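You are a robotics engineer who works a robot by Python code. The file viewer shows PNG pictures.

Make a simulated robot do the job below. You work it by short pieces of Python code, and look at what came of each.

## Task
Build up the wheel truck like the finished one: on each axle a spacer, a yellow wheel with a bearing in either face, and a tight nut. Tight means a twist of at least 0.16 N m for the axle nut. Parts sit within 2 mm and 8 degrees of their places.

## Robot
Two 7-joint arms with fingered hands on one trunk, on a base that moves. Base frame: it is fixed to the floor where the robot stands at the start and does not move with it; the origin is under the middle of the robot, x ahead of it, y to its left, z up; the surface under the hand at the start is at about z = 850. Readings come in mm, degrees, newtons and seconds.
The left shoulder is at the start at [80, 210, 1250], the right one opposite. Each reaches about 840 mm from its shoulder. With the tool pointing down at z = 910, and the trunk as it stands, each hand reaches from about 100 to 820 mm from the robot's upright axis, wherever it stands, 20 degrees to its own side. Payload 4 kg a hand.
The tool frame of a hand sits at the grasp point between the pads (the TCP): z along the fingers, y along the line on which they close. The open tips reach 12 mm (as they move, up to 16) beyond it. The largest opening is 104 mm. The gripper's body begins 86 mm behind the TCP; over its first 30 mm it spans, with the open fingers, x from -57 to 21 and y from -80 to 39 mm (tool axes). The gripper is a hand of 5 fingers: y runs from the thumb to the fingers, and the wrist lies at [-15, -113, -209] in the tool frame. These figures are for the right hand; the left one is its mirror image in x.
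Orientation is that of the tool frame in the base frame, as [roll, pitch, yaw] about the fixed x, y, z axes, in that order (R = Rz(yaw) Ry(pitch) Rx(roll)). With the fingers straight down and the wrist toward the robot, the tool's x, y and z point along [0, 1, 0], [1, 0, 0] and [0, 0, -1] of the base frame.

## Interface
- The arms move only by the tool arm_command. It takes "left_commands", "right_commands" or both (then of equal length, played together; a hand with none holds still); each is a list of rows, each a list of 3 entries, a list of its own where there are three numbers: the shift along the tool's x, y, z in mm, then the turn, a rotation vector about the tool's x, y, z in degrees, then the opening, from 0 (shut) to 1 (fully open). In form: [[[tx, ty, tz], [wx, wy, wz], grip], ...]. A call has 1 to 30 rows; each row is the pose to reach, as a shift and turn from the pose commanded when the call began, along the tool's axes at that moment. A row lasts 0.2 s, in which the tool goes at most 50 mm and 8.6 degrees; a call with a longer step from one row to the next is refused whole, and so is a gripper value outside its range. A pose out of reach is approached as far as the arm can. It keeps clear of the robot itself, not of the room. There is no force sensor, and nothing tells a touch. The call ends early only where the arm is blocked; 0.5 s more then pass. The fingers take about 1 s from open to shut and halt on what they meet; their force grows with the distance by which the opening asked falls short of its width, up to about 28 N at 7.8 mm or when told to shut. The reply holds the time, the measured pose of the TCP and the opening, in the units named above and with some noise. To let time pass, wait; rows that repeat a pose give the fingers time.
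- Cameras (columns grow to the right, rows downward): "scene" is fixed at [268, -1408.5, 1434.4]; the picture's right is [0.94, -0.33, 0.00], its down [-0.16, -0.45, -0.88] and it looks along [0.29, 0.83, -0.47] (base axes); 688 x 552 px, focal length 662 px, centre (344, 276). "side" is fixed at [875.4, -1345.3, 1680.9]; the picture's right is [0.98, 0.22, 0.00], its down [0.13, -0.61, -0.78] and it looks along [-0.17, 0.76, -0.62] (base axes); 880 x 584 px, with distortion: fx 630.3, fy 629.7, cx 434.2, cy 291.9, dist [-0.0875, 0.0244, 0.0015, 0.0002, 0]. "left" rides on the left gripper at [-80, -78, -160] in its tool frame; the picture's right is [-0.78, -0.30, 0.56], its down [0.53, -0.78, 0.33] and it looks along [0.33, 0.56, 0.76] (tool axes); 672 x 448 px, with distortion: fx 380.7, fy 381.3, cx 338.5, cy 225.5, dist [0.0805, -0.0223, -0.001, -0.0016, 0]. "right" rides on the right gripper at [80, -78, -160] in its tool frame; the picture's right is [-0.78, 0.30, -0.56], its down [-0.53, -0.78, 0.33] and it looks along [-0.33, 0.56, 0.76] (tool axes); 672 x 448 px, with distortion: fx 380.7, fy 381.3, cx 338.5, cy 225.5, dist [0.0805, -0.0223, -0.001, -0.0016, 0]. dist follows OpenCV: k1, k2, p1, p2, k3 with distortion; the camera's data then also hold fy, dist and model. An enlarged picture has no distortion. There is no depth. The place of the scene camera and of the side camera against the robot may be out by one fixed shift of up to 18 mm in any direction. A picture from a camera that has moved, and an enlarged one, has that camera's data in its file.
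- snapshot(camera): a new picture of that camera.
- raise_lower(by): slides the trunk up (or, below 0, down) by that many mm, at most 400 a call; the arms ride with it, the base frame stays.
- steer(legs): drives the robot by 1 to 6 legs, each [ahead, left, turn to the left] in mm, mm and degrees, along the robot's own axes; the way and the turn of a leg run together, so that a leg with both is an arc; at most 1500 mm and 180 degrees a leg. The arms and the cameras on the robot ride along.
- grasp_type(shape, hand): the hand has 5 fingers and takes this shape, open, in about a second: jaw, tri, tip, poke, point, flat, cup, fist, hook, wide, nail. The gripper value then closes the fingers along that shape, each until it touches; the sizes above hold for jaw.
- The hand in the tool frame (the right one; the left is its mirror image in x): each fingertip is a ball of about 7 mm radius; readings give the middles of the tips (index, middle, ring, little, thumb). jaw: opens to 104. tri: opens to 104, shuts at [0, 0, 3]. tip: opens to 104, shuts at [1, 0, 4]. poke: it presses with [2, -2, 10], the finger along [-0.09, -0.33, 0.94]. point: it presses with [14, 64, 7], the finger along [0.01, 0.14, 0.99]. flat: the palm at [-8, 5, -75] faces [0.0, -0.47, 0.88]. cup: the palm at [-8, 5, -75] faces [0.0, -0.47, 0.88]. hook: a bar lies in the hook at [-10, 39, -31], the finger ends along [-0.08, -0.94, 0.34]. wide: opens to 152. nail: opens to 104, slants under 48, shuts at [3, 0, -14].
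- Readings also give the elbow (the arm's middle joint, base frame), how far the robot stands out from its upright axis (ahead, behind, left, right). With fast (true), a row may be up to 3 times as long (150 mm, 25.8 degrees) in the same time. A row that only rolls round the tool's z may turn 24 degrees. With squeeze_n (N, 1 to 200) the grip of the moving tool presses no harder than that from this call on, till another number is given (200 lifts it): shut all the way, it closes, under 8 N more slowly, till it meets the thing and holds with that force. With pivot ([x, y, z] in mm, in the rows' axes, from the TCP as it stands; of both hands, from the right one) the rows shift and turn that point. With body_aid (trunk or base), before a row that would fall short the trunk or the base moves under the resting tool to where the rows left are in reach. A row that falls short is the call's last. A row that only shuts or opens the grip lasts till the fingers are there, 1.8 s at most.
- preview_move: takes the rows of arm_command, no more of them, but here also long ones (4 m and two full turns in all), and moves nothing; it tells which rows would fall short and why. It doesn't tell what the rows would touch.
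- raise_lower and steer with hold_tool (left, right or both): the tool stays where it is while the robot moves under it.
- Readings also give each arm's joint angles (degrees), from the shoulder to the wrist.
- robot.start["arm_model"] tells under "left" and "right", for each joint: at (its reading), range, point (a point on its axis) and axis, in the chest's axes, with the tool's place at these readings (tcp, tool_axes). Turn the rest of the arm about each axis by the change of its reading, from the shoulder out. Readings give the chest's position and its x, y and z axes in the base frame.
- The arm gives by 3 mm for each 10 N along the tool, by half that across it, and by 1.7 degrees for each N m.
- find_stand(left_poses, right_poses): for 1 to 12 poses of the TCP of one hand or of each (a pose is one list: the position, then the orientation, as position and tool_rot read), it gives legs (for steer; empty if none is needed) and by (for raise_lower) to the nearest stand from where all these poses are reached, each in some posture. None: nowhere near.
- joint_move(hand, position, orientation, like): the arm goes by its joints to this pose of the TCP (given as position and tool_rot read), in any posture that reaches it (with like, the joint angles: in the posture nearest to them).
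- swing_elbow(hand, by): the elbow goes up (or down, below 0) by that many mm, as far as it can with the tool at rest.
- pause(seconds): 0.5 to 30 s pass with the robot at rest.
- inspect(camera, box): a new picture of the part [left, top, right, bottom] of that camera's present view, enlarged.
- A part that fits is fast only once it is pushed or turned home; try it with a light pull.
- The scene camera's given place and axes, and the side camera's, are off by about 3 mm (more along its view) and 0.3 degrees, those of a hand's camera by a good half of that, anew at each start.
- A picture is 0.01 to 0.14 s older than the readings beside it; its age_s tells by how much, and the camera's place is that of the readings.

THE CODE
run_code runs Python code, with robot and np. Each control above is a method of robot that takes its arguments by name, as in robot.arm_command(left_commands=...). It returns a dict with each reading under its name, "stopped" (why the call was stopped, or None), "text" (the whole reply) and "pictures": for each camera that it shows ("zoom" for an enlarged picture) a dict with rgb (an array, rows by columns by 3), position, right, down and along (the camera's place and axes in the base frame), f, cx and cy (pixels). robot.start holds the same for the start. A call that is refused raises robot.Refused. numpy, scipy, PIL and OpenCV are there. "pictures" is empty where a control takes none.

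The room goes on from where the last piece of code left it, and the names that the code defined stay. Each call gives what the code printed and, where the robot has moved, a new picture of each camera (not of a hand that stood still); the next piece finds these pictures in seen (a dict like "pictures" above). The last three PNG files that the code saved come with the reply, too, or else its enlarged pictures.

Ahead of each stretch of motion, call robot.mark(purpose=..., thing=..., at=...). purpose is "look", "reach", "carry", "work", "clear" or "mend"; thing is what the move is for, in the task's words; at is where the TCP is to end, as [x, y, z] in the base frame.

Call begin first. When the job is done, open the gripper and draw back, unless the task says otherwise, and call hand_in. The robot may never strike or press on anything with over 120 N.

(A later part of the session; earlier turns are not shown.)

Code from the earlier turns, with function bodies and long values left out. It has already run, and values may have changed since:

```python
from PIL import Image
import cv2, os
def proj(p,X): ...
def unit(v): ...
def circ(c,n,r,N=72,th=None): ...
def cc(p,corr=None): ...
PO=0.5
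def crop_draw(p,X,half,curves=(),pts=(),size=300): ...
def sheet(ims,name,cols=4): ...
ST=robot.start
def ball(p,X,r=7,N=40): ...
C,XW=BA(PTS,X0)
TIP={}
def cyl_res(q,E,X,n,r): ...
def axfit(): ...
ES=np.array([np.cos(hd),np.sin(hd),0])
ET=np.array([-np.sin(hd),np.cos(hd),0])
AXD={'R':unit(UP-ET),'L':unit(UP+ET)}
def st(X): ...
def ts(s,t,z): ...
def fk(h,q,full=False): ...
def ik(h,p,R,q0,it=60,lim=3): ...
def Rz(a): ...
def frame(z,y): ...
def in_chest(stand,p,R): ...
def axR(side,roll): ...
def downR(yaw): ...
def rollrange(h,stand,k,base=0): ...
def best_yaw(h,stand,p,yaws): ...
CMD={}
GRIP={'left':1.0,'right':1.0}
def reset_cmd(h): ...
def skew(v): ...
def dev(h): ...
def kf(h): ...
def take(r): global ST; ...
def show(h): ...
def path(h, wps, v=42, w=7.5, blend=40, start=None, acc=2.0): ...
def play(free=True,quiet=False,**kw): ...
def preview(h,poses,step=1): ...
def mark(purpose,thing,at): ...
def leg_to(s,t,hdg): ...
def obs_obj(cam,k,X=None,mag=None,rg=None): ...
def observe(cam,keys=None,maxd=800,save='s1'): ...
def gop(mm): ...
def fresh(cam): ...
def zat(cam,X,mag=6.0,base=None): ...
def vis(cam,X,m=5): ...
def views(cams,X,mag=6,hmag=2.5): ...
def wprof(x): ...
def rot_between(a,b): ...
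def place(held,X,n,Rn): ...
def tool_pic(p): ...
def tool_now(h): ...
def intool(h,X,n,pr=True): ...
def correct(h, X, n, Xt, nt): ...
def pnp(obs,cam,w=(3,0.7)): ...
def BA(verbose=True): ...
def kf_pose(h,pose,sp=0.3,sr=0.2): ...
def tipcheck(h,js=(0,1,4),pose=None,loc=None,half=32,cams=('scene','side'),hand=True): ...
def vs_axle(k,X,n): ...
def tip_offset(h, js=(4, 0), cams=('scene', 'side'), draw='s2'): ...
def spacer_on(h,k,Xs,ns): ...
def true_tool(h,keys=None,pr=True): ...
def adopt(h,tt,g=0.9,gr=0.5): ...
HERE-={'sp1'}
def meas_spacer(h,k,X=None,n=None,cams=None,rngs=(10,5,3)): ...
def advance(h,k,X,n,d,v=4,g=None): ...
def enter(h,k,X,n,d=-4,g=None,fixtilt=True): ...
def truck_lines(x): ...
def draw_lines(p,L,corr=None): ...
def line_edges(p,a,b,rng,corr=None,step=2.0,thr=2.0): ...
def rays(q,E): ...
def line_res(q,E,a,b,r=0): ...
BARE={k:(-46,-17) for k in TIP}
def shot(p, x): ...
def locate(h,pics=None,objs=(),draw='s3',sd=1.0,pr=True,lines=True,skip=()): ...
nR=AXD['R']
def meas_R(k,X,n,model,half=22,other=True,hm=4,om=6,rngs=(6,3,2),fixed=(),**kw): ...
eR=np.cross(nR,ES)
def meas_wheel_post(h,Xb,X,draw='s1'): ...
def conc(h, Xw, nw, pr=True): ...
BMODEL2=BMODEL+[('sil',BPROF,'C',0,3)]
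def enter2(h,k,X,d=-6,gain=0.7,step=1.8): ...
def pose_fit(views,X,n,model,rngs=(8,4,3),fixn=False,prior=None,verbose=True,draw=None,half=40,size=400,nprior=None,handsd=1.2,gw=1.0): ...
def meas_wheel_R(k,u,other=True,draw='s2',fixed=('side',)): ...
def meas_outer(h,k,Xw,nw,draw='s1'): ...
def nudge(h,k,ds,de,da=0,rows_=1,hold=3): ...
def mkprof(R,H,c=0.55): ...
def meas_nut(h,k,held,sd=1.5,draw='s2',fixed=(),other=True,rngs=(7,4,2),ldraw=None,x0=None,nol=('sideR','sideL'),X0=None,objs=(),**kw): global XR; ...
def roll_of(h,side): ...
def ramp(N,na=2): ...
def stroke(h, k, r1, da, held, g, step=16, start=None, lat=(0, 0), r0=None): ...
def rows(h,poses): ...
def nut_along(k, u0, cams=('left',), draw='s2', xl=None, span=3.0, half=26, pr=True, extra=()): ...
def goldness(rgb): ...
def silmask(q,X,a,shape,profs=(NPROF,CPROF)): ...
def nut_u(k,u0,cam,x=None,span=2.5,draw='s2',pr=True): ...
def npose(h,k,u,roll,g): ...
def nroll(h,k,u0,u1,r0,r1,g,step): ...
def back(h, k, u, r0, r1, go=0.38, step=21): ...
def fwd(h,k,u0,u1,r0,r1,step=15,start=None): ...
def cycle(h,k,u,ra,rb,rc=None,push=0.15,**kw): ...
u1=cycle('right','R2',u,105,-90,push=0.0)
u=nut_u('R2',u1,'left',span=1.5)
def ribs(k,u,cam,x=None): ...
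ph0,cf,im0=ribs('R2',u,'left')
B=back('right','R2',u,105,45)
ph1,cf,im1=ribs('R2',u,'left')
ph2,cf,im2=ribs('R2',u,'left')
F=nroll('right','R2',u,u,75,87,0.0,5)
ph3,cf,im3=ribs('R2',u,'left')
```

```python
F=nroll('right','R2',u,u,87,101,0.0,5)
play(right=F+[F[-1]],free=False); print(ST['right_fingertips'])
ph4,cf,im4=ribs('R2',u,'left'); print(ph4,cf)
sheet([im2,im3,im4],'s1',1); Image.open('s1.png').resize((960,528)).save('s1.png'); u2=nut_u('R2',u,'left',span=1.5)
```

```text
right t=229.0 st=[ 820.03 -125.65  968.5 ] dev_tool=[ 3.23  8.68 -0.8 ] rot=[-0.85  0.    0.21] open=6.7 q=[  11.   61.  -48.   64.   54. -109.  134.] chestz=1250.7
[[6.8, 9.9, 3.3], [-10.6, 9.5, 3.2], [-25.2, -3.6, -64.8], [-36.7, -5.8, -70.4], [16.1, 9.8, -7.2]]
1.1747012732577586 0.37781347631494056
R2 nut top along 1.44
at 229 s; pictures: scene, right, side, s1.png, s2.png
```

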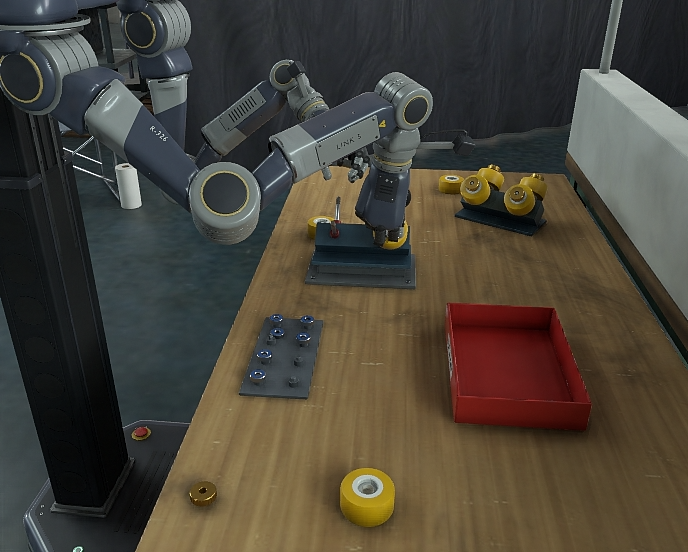

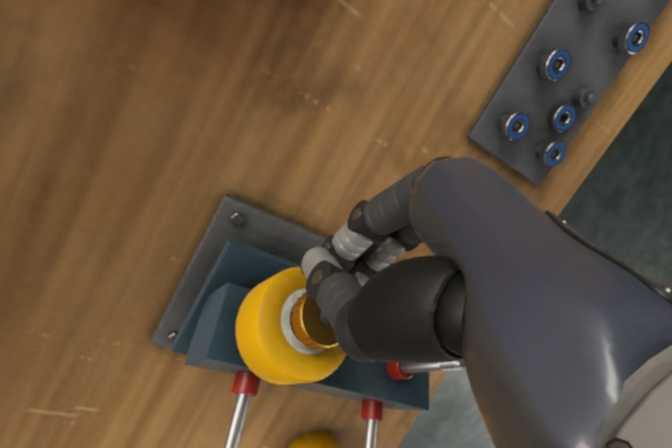

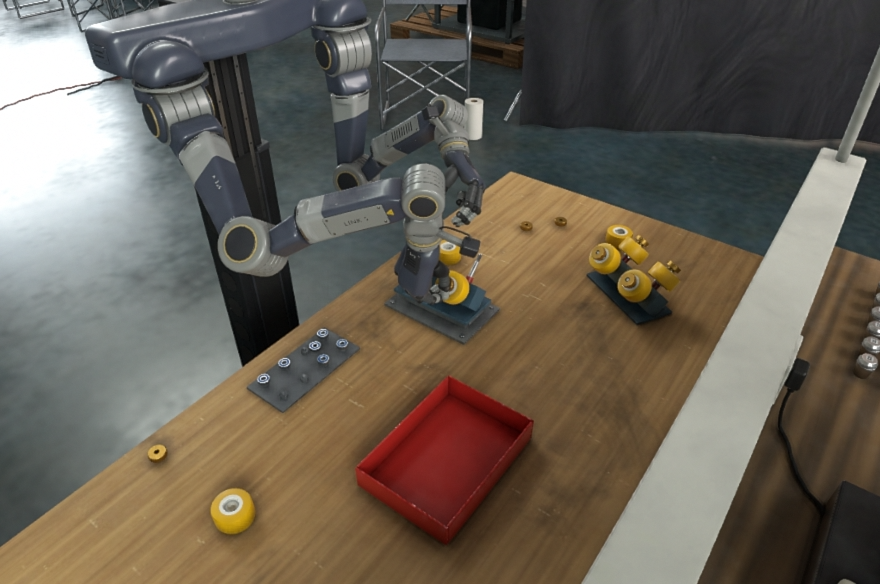

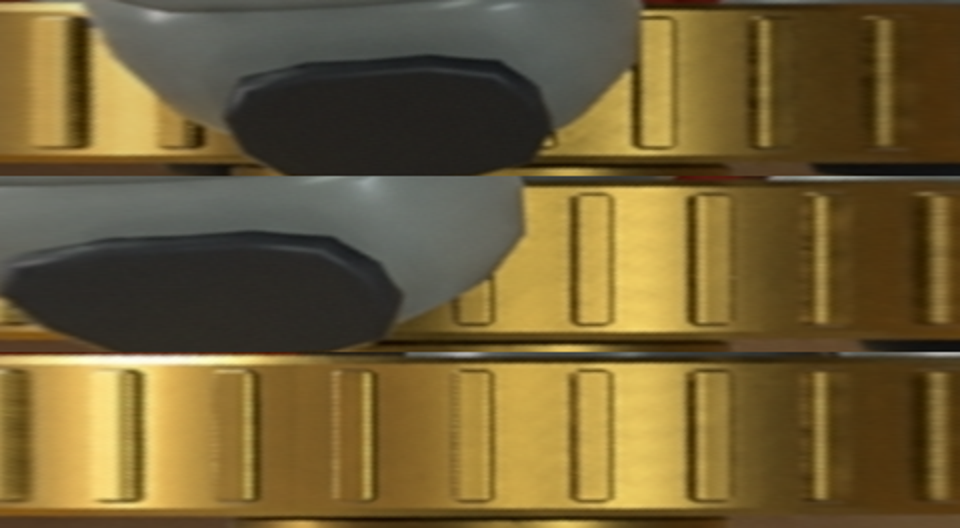

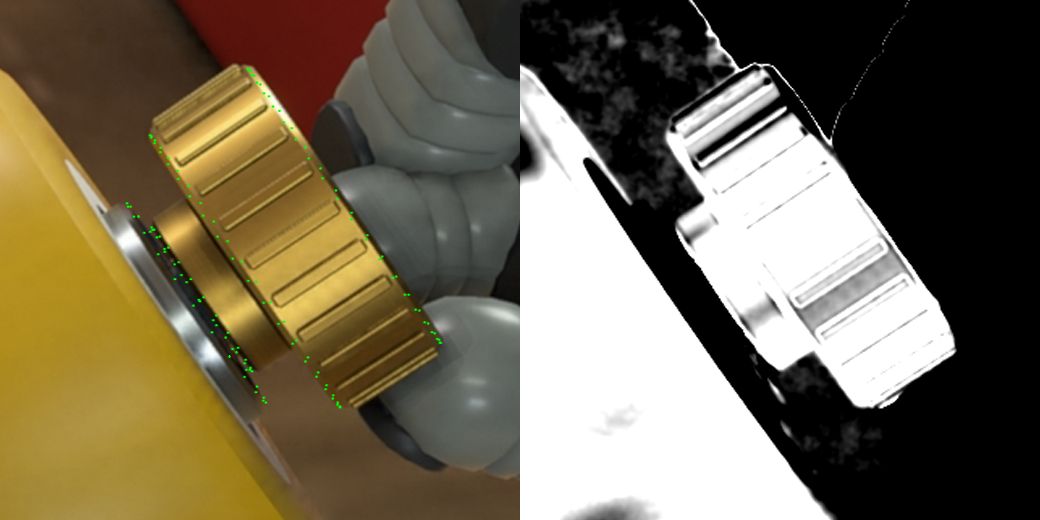

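```python
import linecache
ks=sorted([k for k in linecache.cache if str(k).startswith('code')],key=lambda s:int(s[4:]))
pr,Rr_=CMD['right']; RB=downR(-20); gB=XW['b6']+[0,0,0.6]-RB[:,1]*0.8
P0_=[(pr+nR*2,Rr_,0.34),(pr+nR*7,Rr_,0.36),(pr+nR*16,Rr_,0.36)]
P=path('right',[(pr+nR*65,Rr_,0.36),(gB+[0,0,75]+ET*20,RB,0.34),(gB+[0,0,24],RB,0.34)],blend=[25,40],start=P0_[-1],w=8)
print(len(P)); r=preview('right',P0_+P)
if 'every row' in r['text']:
    mark('clear','axle nut',P0_[-1][0]); play(right=P0_,free=False,quiet=True)
    mark('reach','bearing',P[-1][0]); play(right=P)
    ph5,cf,im5=ribs('R2',u,'left'); sheet([im4,im5],'s2',1); print(nut_u('R2',u,'left',draw='s3'))
    tr=true_tool('right',['b6','b4','b3','b2','b0'])
```

```text
15
every row is in reach
right fingertips at the last pose, as now bent (base frame): [[429.0, -649.0, 893.0], [411.0, -666.0, 893.0], [394.0, -666.0, 961.0], [384.0, -674.0, 966.0], [434.0, -644.0, 902.0]]
right t=234.2 st=[ 645.2  -421.96  894.9 ] dev_tool=[2.83 1.77 0.37] rot=[ 0.    0.1  -0.02] open=35.7 q=[  94.   76. -122.  120.   23.  -54.   72.] chestz=1251.6
R2 nut top along 1.64
1.6374999999999853
b2 [-1.05 -0.88 -0.28]; b3 [-1.02 -0.91 -0.27]; b4 [-1.21 -0.76  0.15]; b6 [-1.19 -0.6   0.37]; 
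right true-cmd [ 1.07  1.22 -0.44] [-0.11 -0.06  0.05] true-read [-0.02  0.11 -0.49] sd [0.23 0.23 0.12] 4
at 234 s; pictures: scene, right, side, s2.png, s3.png
```

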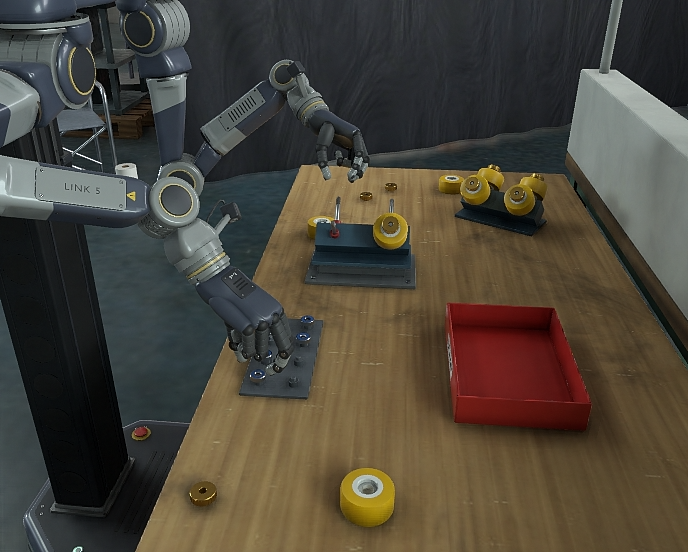

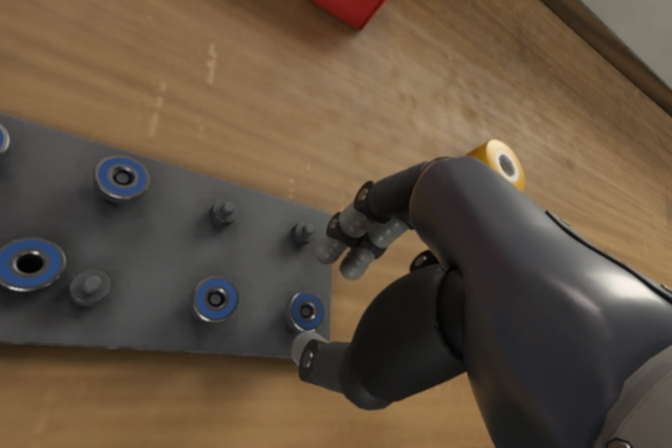

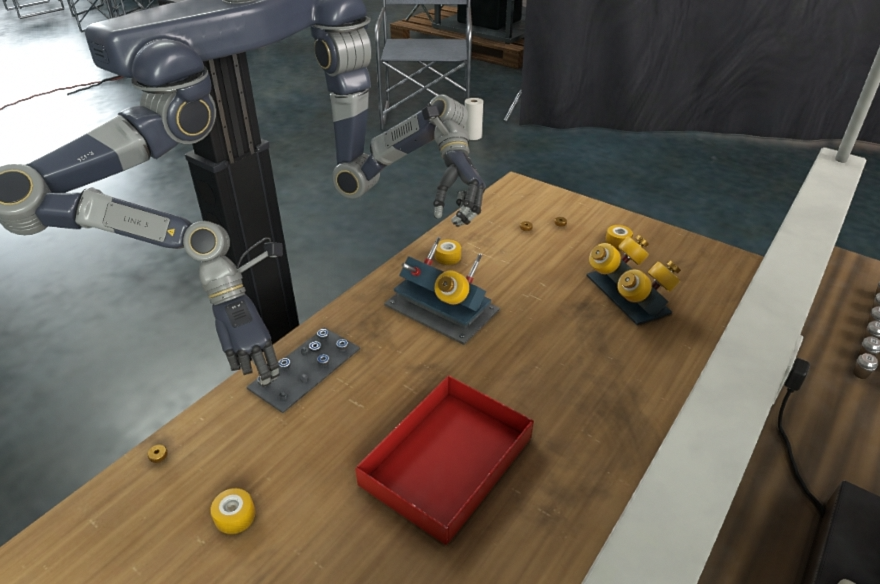

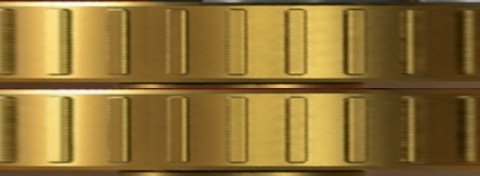

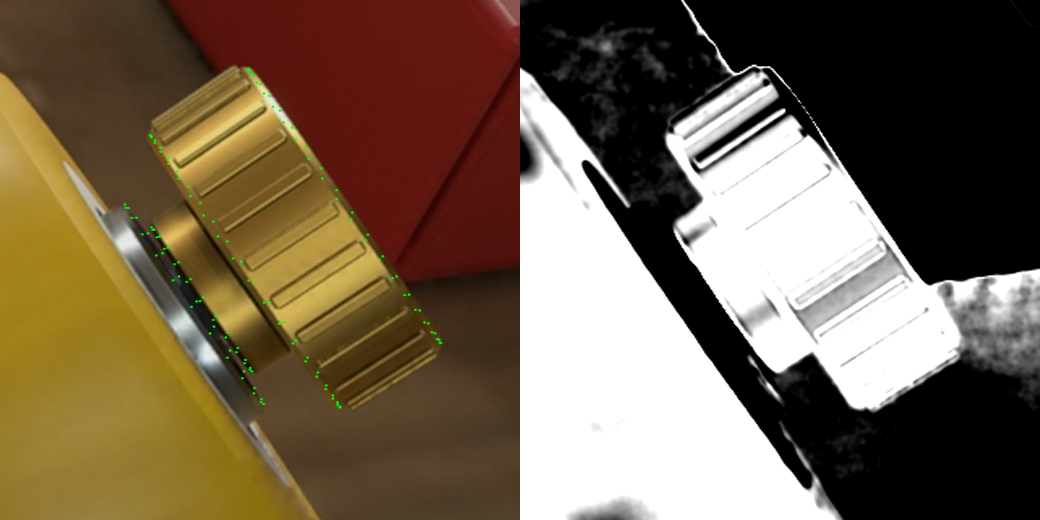

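```python
adopt('right',tr)
mark('reach','bearing',gB); play(right=path('right',[(gB,RB,0.30)],v=12),free=False); play(right=[(gB,RB,0.0)],squeeze_n=10,free=False); print(ST['right_fingertips'])
HERE.discard('b6')
HB=(np.array([0,1.2,0.6]),np.array([0,0,-1.]))
pr,Rr_=CMD['right']; ps,Rs=place(HB,TIP['R1']+nR*(7+8),nR,axR('R',0))
P=path('right',[(pr+[0,0,75],Rr_,0),(ps+nR*45,Rs,0),(ps,Rs,0)],blend=[45,30])
r=preview('right',P)
if 'every row' in r['text'] and 12<ST['right_opening']<24:
    mark('carry','inner bearing to the near right axle',ps); play(right=P+[P[-1]])
    p,R=CMD['right']; Xb,nb,tr=meas_R('R1',p+R@HB[0],R@HB[1],BMODEL2,rngs=(12,6,3),half=25); vs_axle('R1',Xb-nb*7,nb)
```

```text
right t=235.5 st=[ 644.35 -426.17  873.9 ] dev_tool=[-1.41  2.42 -2.64] rot=[ 0.    0.1  -0.02] open=32.7 q=[  95.   74. -125.  118.   19.  -52.   72.] chestz=1251.6
right t=236.8 st=[ 644.26 -426.21  874.  ] dev_tool=[-1.48  2.34 -2.74] rot=[ 0.    0.1  -0.02] open=17.5 q=[  95.   74. -125.  118.   19.  -52.   72.] chestz=1251.6
[[9.4, 13.7, 3.6], [-9.4, 12.1, 2.3], [-24.5, -7.7, -57.2], [-36.9, -7.9, -63.5], [-0.2, -18.2, 2.2]]
every row is in reach
right fingertips at the last pose, as now bent (base frame): [[616.0, -410.0, 988.0], [608.0, -422.0, 976.0], [569.0, -463.0, 1007.0], [563.0, -474.0, 1003.0], [583.0, -404.0, 983.0]]
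right t=239.5 st=[ 715.28 -130.22  983.7 ] dev_tool=[-0.64 -1.24 -1.15] rot=[ 0.03 -0.3  -0.23] open=12.2 q=[  67.   61. -105.  116.   45.  -36.   73.] chestz=1251.5
right shot [ 0.27  1.27  0.42  0.08 -0.17  0.1 ] sd [0.24 0.25 0.16] {'ridge': 34, 'sideR': 6, 'sideL': 70, 'endnR': 10, 'endnL': 6, 'R1': 17, 'L1': 6, 'tL1': 8, 'endfR': 1, 'endfL': 7, 'L2': 11, 'tL2': 13} true-cmd [-1.36 -0.06  0.21]
left shot [ 0.3   0.49 -1.62  0.15  0.07 -0.01] sd [0.18 0.2  0.11] {'ridge': 76, 'sideR': 75, 'sideL': 65, 'endnL': 8, 'R1': 13, 'L1': 24, 'tL1': 5, 'tR1': 22, 'endfR': 13, 'endfL': 10, 'L2': 22, 'tL2': 7} true-cmd [-0.34  0.39 -0.46]
fit [('right', 'circ', 40, 43, -0.09), ('right', 'circ', 60, 60, 0.22), ('right', 'sil', 34, 70, -0.06), ('left', 'sil', 67, 94, -0.48)] []
in tool [2.24 0.81 1.94] [ 0.07  0.04 -1.  ]
R1 off s,e,along [-2.71  1.6   7.35] tilt [2.64 4.28]
at 239 s; pictures: scene, right, side, s2.png
```

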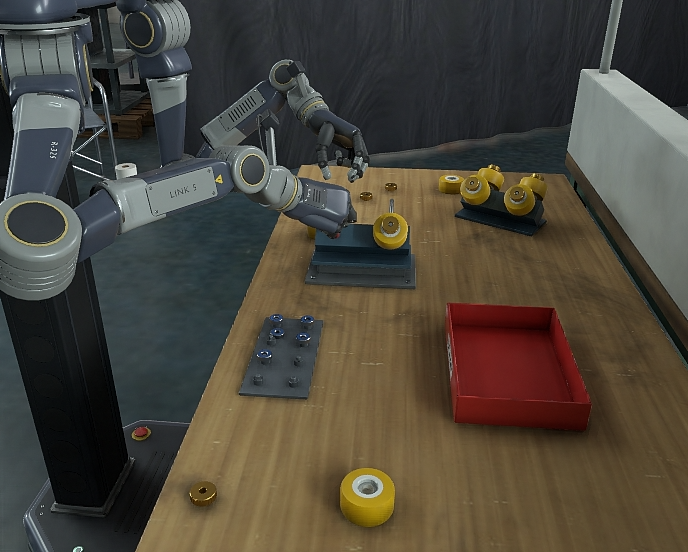

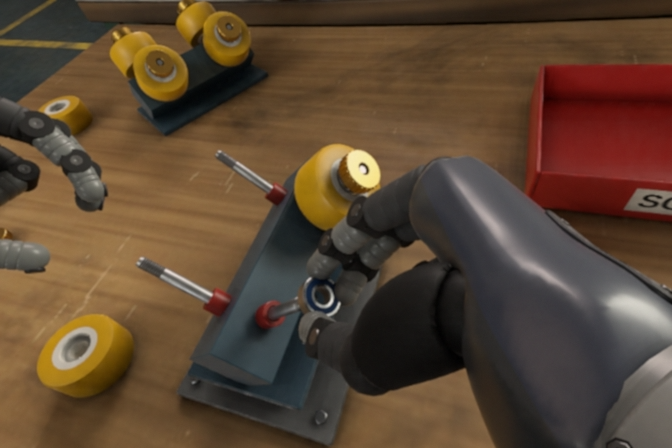

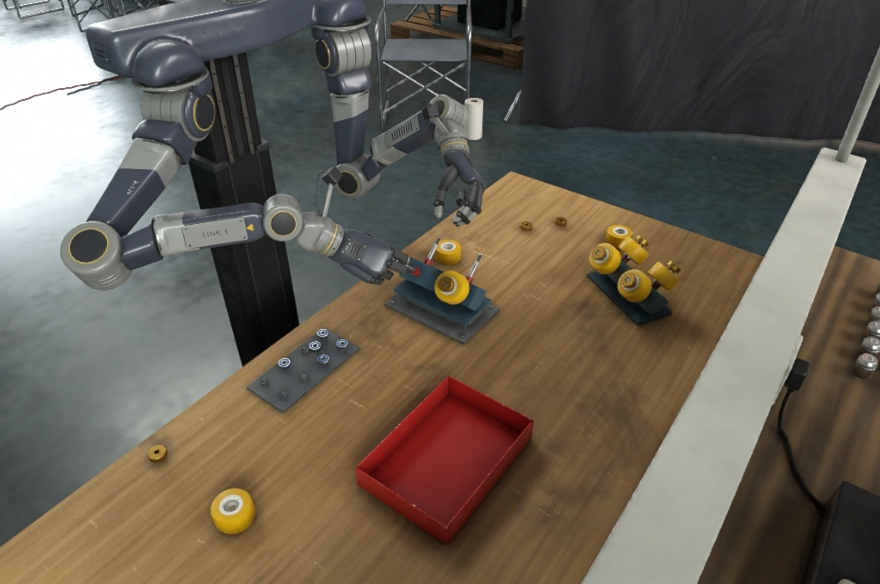

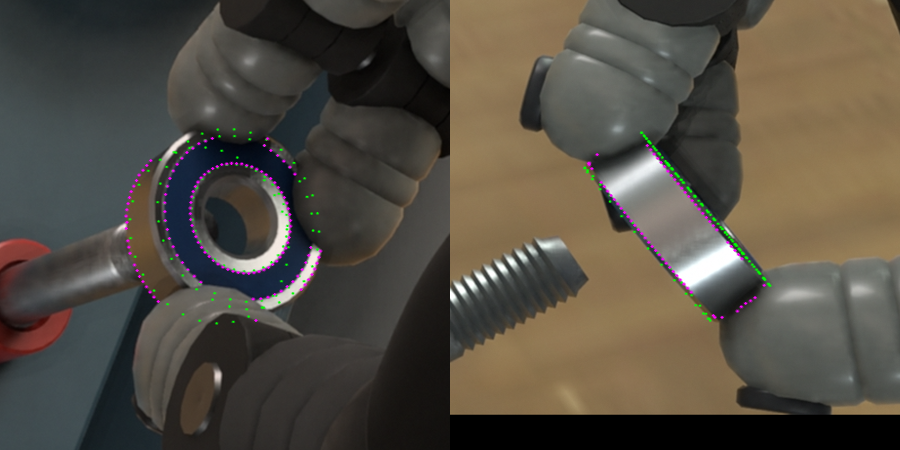

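```python
Xb,nb,tr=meas_R('R1',Xb,nb,BMODEL2,rngs=(4,3,2),half=25,gw=5); vs_axle('R1',Xb-nb*7,nb)
P=advance('right','R1',Xb-nb*7,nb,1.8); mark('carry','inner bearing onto the near right axle',P[-1][0]); play(right=P+[P[-1]],free=False)
Xb,nb,tr=meas_R('R1',TIP['R1']+nR*8.8,nR,BMODEL2,half=25,rngs=(8,4,3),gw=5); vs_axle('R1',Xb-nb*7,nb)
```

```text
right shot [ 0.21  1.27  0.39  0.08 -0.16  0.1 ] sd [0.24 0.25 0.16] {'ridge': 34, 'sideR': 8, 'sideL': 69, 'endnR': 9, 'endnL': 8, 'R1': 17, 'L1': 7, 'tL1': 7, 'endfR': 1, 'endfL': 7, 'L2': 11, 'tL2': 13} true-cmd [-1.38 -0.05  0.24]
left shot [ 0.29  0.49 -1.62  0.15  0.07 -0.  ] sd [0.18 0.2  0.11] {'ridge': 77, 'sideR': 72, 'sideL': 64, 'endnL': 12, 'R1': 13, 'L1': 25, 'tL1': 5, 'tR1': 22, 'endfR': 13, 'endfL': 10, 'L2': 20, 'tL2': 6} true-cmd [-0.33  0.4  -0.45]
fit [('right', 'circ', 40, 41, -0.1), ('right', 'circ', 46, 60, 0.07), ('right', 'sil', 49, 63, -0.07), ('left', 'sil', 55, 79, -0.12)] []
in tool [2.42 0.67 1.63] [ 0.07  0.04 -1.  ]
R1 off s,e,along [-2.84  1.8   7.66] tilt [2.34 4.26]
right t=241.2 st=[ 719.47 -129.77  978.1 ] dev_tool=[-1.46  1.18 -2.48] rot=[-0.21 -0.06 -0.25] open=12.6 q=[  71.   56. -108.  114.   42.  -30.   72.] chestz=1251.4
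right shot [-0.89 -0.35 -0.56 -0.03 -0.14  0.05] sd [0.2  0.24 0.16] {'ridge': 42, 'sideR': 14, 'sideL': 68, 'endnR': 8, 'R1': 17, 'tL1': 12, 'endfR': 4, 'endfL': 3, 'L2': 13, 'tL2': 5} true-cmd [ 0.56 -1.33  1.75]
left shot [ 0.36  0.52 -1.41  0.14  0.08 -0.  ] sd [0.18 0.2  0.11] {'ridge': 76, 'sideR': 73, 'sideL': 63, 'endnL': 13, 'R1': 13, 'L1': 24, 'tL1': 8, 'tR1': 31, 'endfR': 13, 'endfL': 10, 'L2': 21, 'tL2': 6} true-cmd [-0.15  0.3  -0.64]
fit [('right', 'circ', 40, 44, -0.1), ('right', 'circ', 60, 60, 0.07), ('right', 'sil', 34, 84, -0.04), ('left', 'sil', 57, 94, -0.06)] []
in tool [1.47 0.63 2.36] [ 0.    0.06 -1.  ]
R1 off s,e,along [ 1.82 -0.2   3.05] tilt [ 1.04 -4.14]
at 241 s; pictures: scene, right, side, s2.png
```

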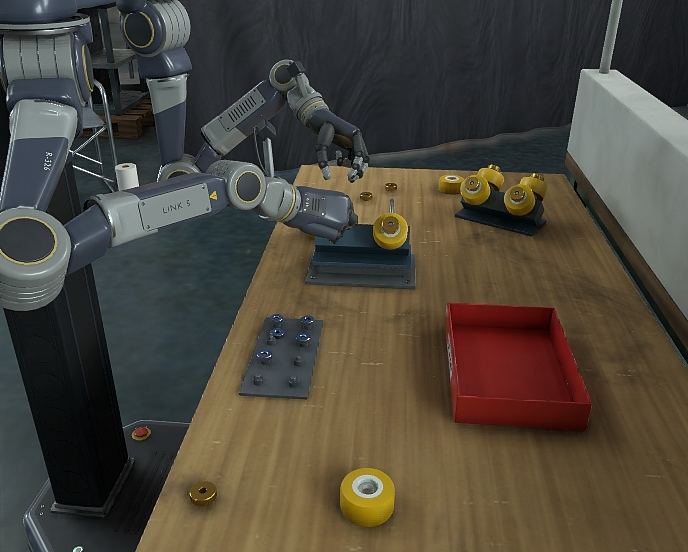

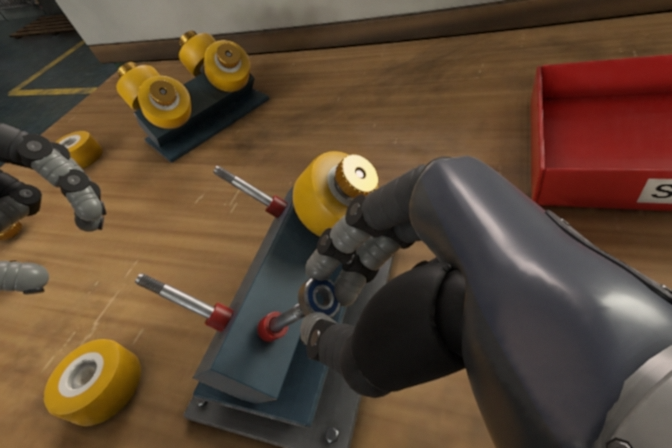

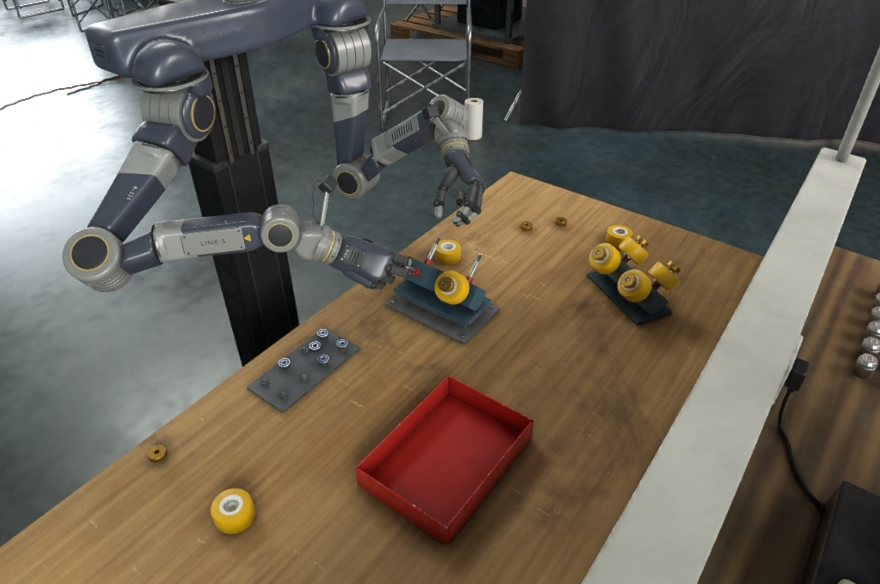

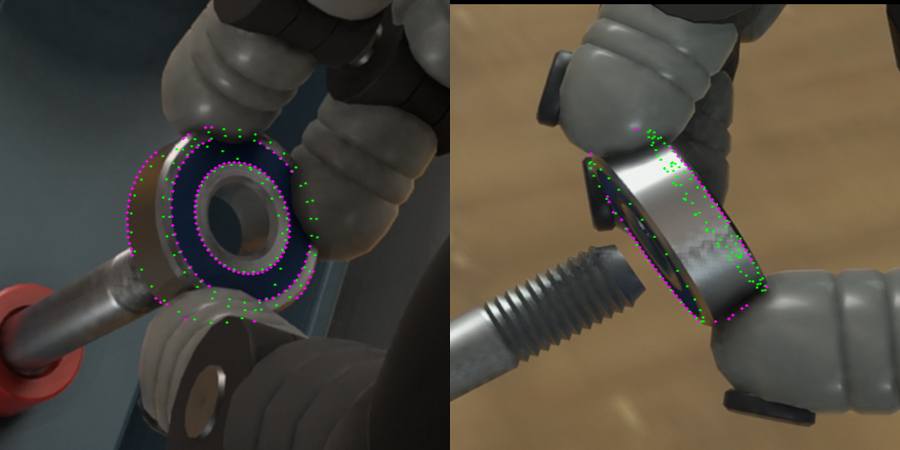

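```python
xl,tl=locate('left',draw=None,pr=False); z=shot(zat('left',Xb-nb*4,6),xl); q=cc(z); s=q['f']/((Xb-q['position'])@q['along'])
v=unit(q['position']-Xb); print('view angle to axle plane',np.degrees(np.arcsin(v@nR)),'to fit',np.degrees(np.arcsin(v@nb)),'view s,e',v@ES,v@eR)
a=crop_draw(z,Xb-nb*5,16*s,[circ(Xb-nb*7,nb,10.2,60),circ(Xb-nb*7,nb,4.2,30),circ(TIP['R1'],nR,3.0,20)],[],700)
b=crop_draw(z,Xb-nb*5,16*s,[],[],700)
sheet([a,b],'s1',2)
```

```text
view angle to axle plane -2.594883981127855 to fit -6.864331251145166 view s,e -0.2767100043188234 0.9598863774350015
at 241 s; pictures: s1.png
```

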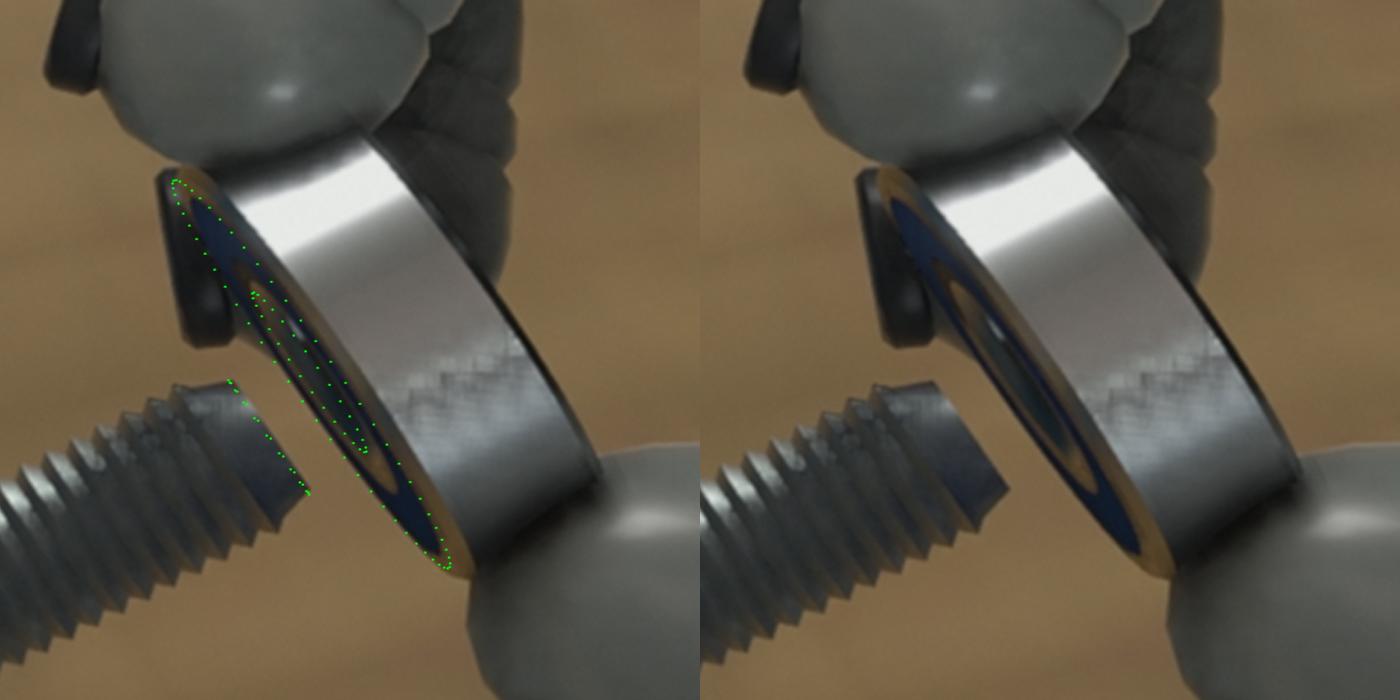

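```python
Xq=Xb-nb*7; Xq=Xq-ES*0.3
P=advance('right','R1',Xq,nb,1.5); play(right=P+[P[-1]],free=False)
Xb,nb,tr=meas_R('R1',TIP['R1']+nR*8.5,nR,BMODEL2,half=25,rngs=(8,4,3),gw=5); vs_axle('R1',Xb-nb*7,nb)
```

```text
right t=242.1 st=[ 717.43 -125.97  979.6 ] dev_tool=[ 1.41  0.82 -2.14] rot=[ 0.08  0.2  -0.3 ] open=14.1 q=[  69.   55. -106.  117.   36.  -36.   75.] chestz=1251.8
right shot [-0.84 -0.98  0.07  0.03 -0.25  0.11] sd [0.22 0.24 0.16] {'ridge': 36, 'sideR': 23, 'sideL': 53, 'endnR': 7, 'R1': 18, 'L1': 3, 'tL1': 8, 'endfR': 1, 'endfL': 11, 'L2': 19, 'tL2': 6} true-cmd [ 0.11 -0.68  1.35]
left shot [ 0.29  0.52 -1.37  0.15  0.07 -0.  ] sd [0.18 0.19 0.11] {'ridge': 77, 'sideR': 75, 'sideL': 66, 'endnL': 12, 'R1': 12, 'L1': 24, 'tL1': 8, 'tR1': 25, 'endfR': 13, 'endfL': 10, 'L2': 22, 'tL2': 7} true-cmd [-0.17  0.41 -0.55]
fit [('right', 'circ', 39, 43, -0.1), ('right', 'circ', 48, 60, 0.06), ('right', 'sil', 35, 72, -0.05), ('left', 'sil', 41, 92, -0.16)] []
in tool [1.73 0.62 2.06] [ 0.04  0.05 -1.  ]
R1 off s,e,along [-0.07  0.03  1.09] tilt [-0.65  2.1 ]
at 242 s; pictures: scene, right, side, s2.png
```

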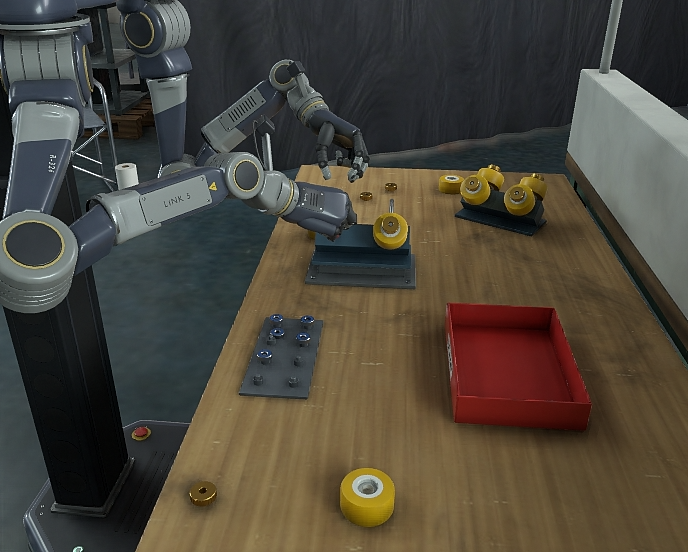

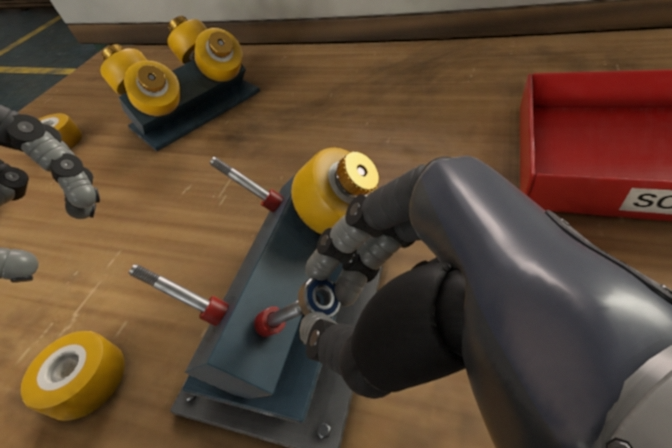

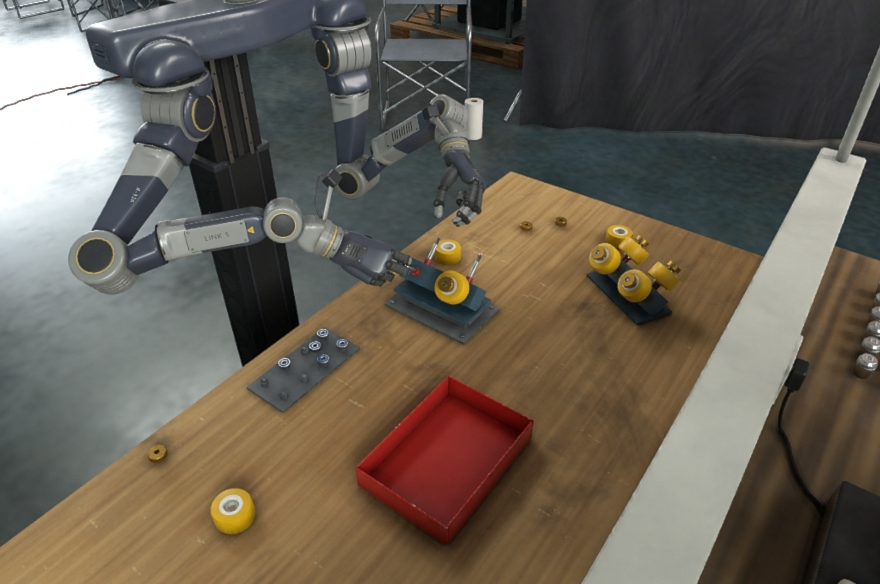

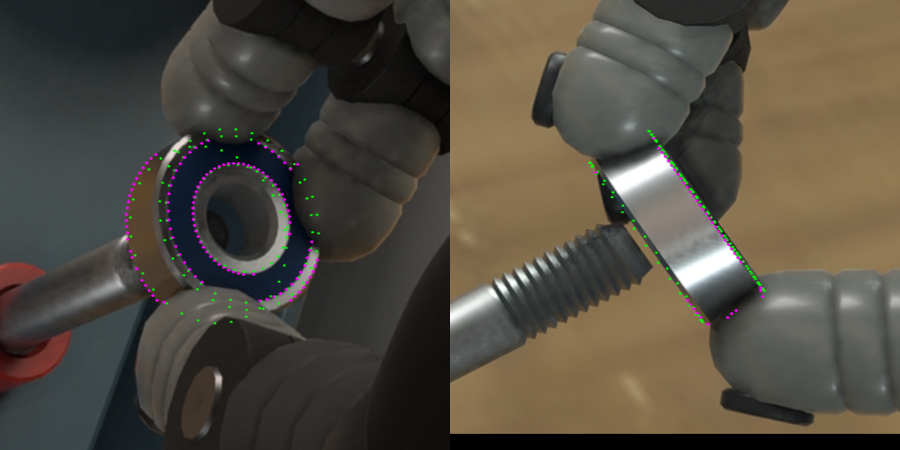

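```python
P=enter2('right','R1',Xb-nb*7); mark('carry','inner bearing onto the near right axle',CMD['right'][0]-nR*49); play(right=P,free=False)
Xb,nb,tr=meas_R('R1',TIP['R1']+nR*1.0,nR,BMODEL2,half=25,rngs=(8,4,3),gw=5); d=vs_axle('R1',Xb-nb*7,nb)
if d<-4 and nb@nR>np.cos(np.radians(6)):
    pr,Rr_=CMD['right']; P=path('right',[(pr-nR*(48+d),Rr_,0)],v=12); P+=[(P[-1][0],Rr_,0.31)]; play(right=P,free=False)
    Xb,nb,tr=meas_R('R1',TIP['R1']-nR*41,nR,BMODEL2,half=30,rngs=(8,4,3)); vs_axle('R1',Xb-nb*7,nb)
```

```text
right t=243.6 st=[ 717.73 -121.77  972.  ] dev_tool=[-0.99  0.99 -0.89] rot=[-0.06  0.19 -0.16] open=14.2 q=[  69.   53. -107.  116.   35.  -36.   75.] chestz=1251.8
right shot [-1.64  0.43  0.4   0.06 -0.2   0.07] sd [0.22 0.25 0.16] {'ridge': 38, 'sideR': 8, 'sideL': 69, 'endnR': 11, 'endnL': 1, 'R1': 13, 'tL1': 10, 'endfR': 2, 'endfL': 11, 'L2': 23, 'tL2': 12} true-cmd [ 0.06 -0.48 -0.16]
left shot [ 0.64 -0.02 -1.67  0.1   0.07 -0.07] sd [0.19 0.2  0.11] {'ridge': 78, 'sideR': 76, 'sideL': 66, 'endnL': 13, 'R1': 13, 'L1': 24, 'tL1': 6, 'tR1': 20, 'endfR': 13, 'endfL': 10, 'L2': 19, 'tL2': 5} true-cmd [-0.1   0.54 -0.41]
fit [('right', 'circ', 43, 53, -0.11), ('right', 'circ', 59, 60, 0.07), ('right', 'sil', 41, 73, -0.07), ('left', 'sil', 42, 91, -0.15)] []
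in tool [2.26 0.57 1.7 ] [ 0.02  0.05 -1.  ]
R1 off s,e,along [-0.19 -0.21 -6.84] tilt [-0.34  0.65]
right t=246.3 st=[718.05 -91.04 943.7 ] dev_tool=[ 0.73  1.28 -0.27] rot=[-0.09  0.09 -0.23] open=34.6 q=[  66.   45. -108.  112.   26.  -37.   77.] chestz=1251.5
right shot [-0.7  -0.06 -0.88  0.01 -0.1   0.07] sd [0.18 0.21 0.15] {'ridge': 46, 'sideR': 18, 'sideL': 62, 'endnR': 14, 'R1': 19, 'L1': 12, 'tL1': 5, 'endfL': 12, 'L2': 24, 'tL2': 6} true-cmd [ 0.78 -0.56  0.41]
left shot [ 0.61  0.3  -1.4   0.14  0.07 -0.09] sd [0.19 0.21 0.12] {'ridge': 78, 'sideR': 72, 'sideL': 65, 'endnR': 11, 'endnL': 13, 'R1': 13, 'L1': 24, 'tL1': 5, 'tR1': 10, 'endfR': 11, 'endfL': 10, 'L2': 20, 'tL2': 7} true-cmd [-0.14  0.45 -0.64]
fit [('right', 'circ', 50, 50, -0.09), ('right', 'circ', 47, 47, 0.22), ('right', 'sil', 54, 82, 0.04), ('left', 'sil', 84, 95, 0.0)] []
in tool [ 1.66 -0.03  2.85] [-0.01  0.06 -1.  ]
R1 off s,e,along [ -0.07  -0.26 -48.73] tilt [ 0.25 -0.93]
at 246 s; pictures: scene, right, side, s2.png
```

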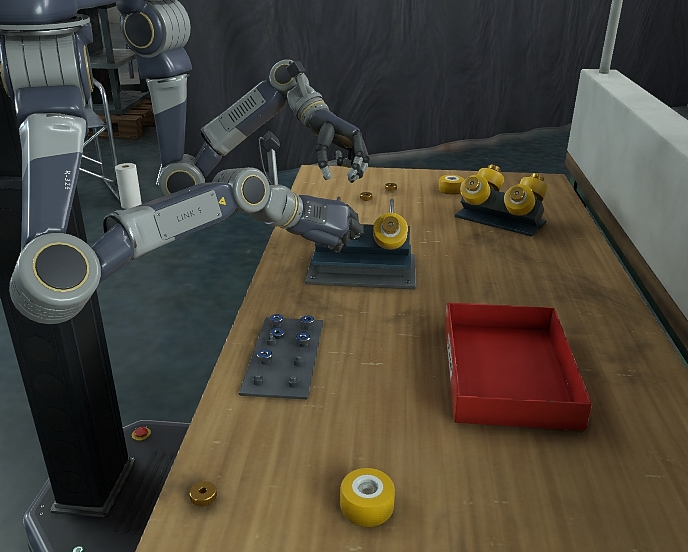

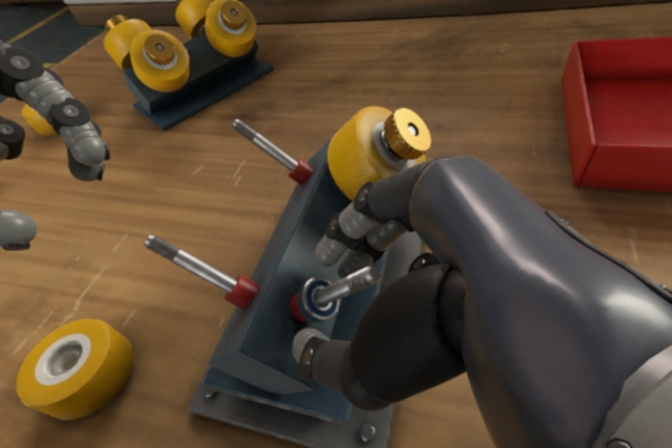

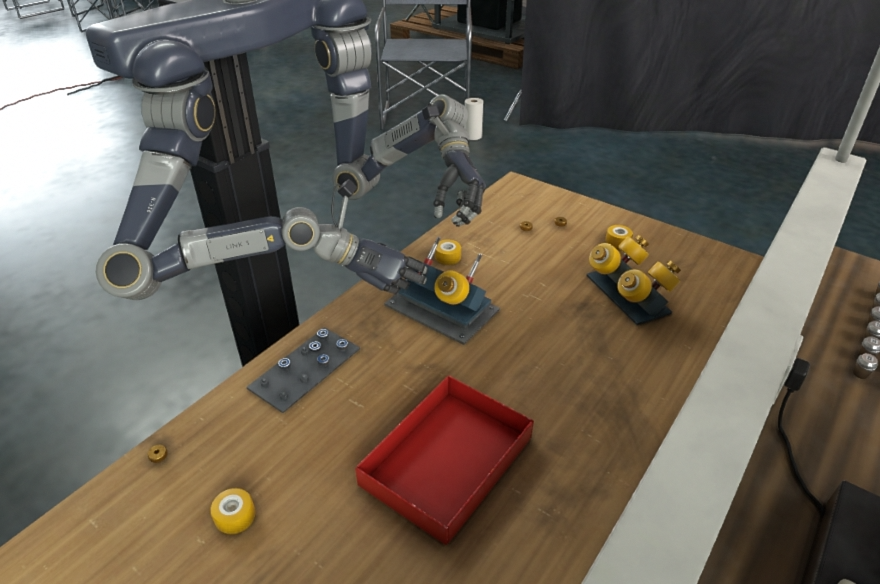

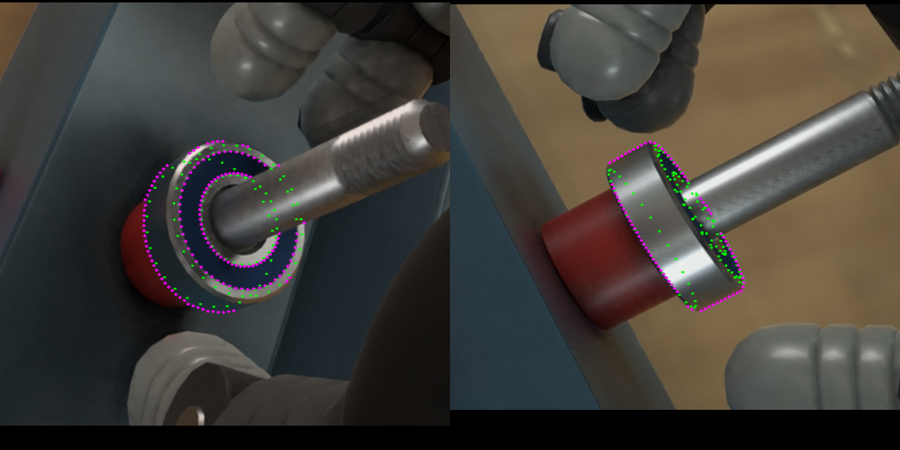

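```python
adopt('right',tr); BARE['R1']=(-38,-17)
pr,Rr_=CMD['right']; RB=downR(-20); gB=XW['b4']+[0,0,1.8]-RB[:,1]*0.8
P=path('right',[(pr+nR*85,Rr_,0.34),(gB+[0,0,75]+ET*20,RB,0.34),(gB+[0,0,24],RB,0.34)],blend=[22,40])
r=preview('right',P)
if 'every row' in r['text']:
    mark('reach','bearing',P[-1][0]); play(right=P+[P[-1]])
    tr=true_tool('right',['b4','b3','b2','b0'])
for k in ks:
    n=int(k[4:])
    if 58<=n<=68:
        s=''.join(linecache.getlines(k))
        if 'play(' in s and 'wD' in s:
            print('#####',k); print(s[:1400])
```

```text
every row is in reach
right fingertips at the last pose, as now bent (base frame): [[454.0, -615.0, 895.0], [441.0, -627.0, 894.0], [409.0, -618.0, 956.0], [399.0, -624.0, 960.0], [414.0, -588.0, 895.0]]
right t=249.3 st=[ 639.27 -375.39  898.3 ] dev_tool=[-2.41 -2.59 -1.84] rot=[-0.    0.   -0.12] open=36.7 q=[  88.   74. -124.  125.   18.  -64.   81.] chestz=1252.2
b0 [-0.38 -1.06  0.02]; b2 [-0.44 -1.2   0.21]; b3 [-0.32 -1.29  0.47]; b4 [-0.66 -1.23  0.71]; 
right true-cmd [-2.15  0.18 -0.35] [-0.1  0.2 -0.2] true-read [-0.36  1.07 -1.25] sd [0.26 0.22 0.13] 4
at 249 s; pictures: scene, right, side, 978_zoom.png, 979_zoom.png, 980_zoom.png
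```

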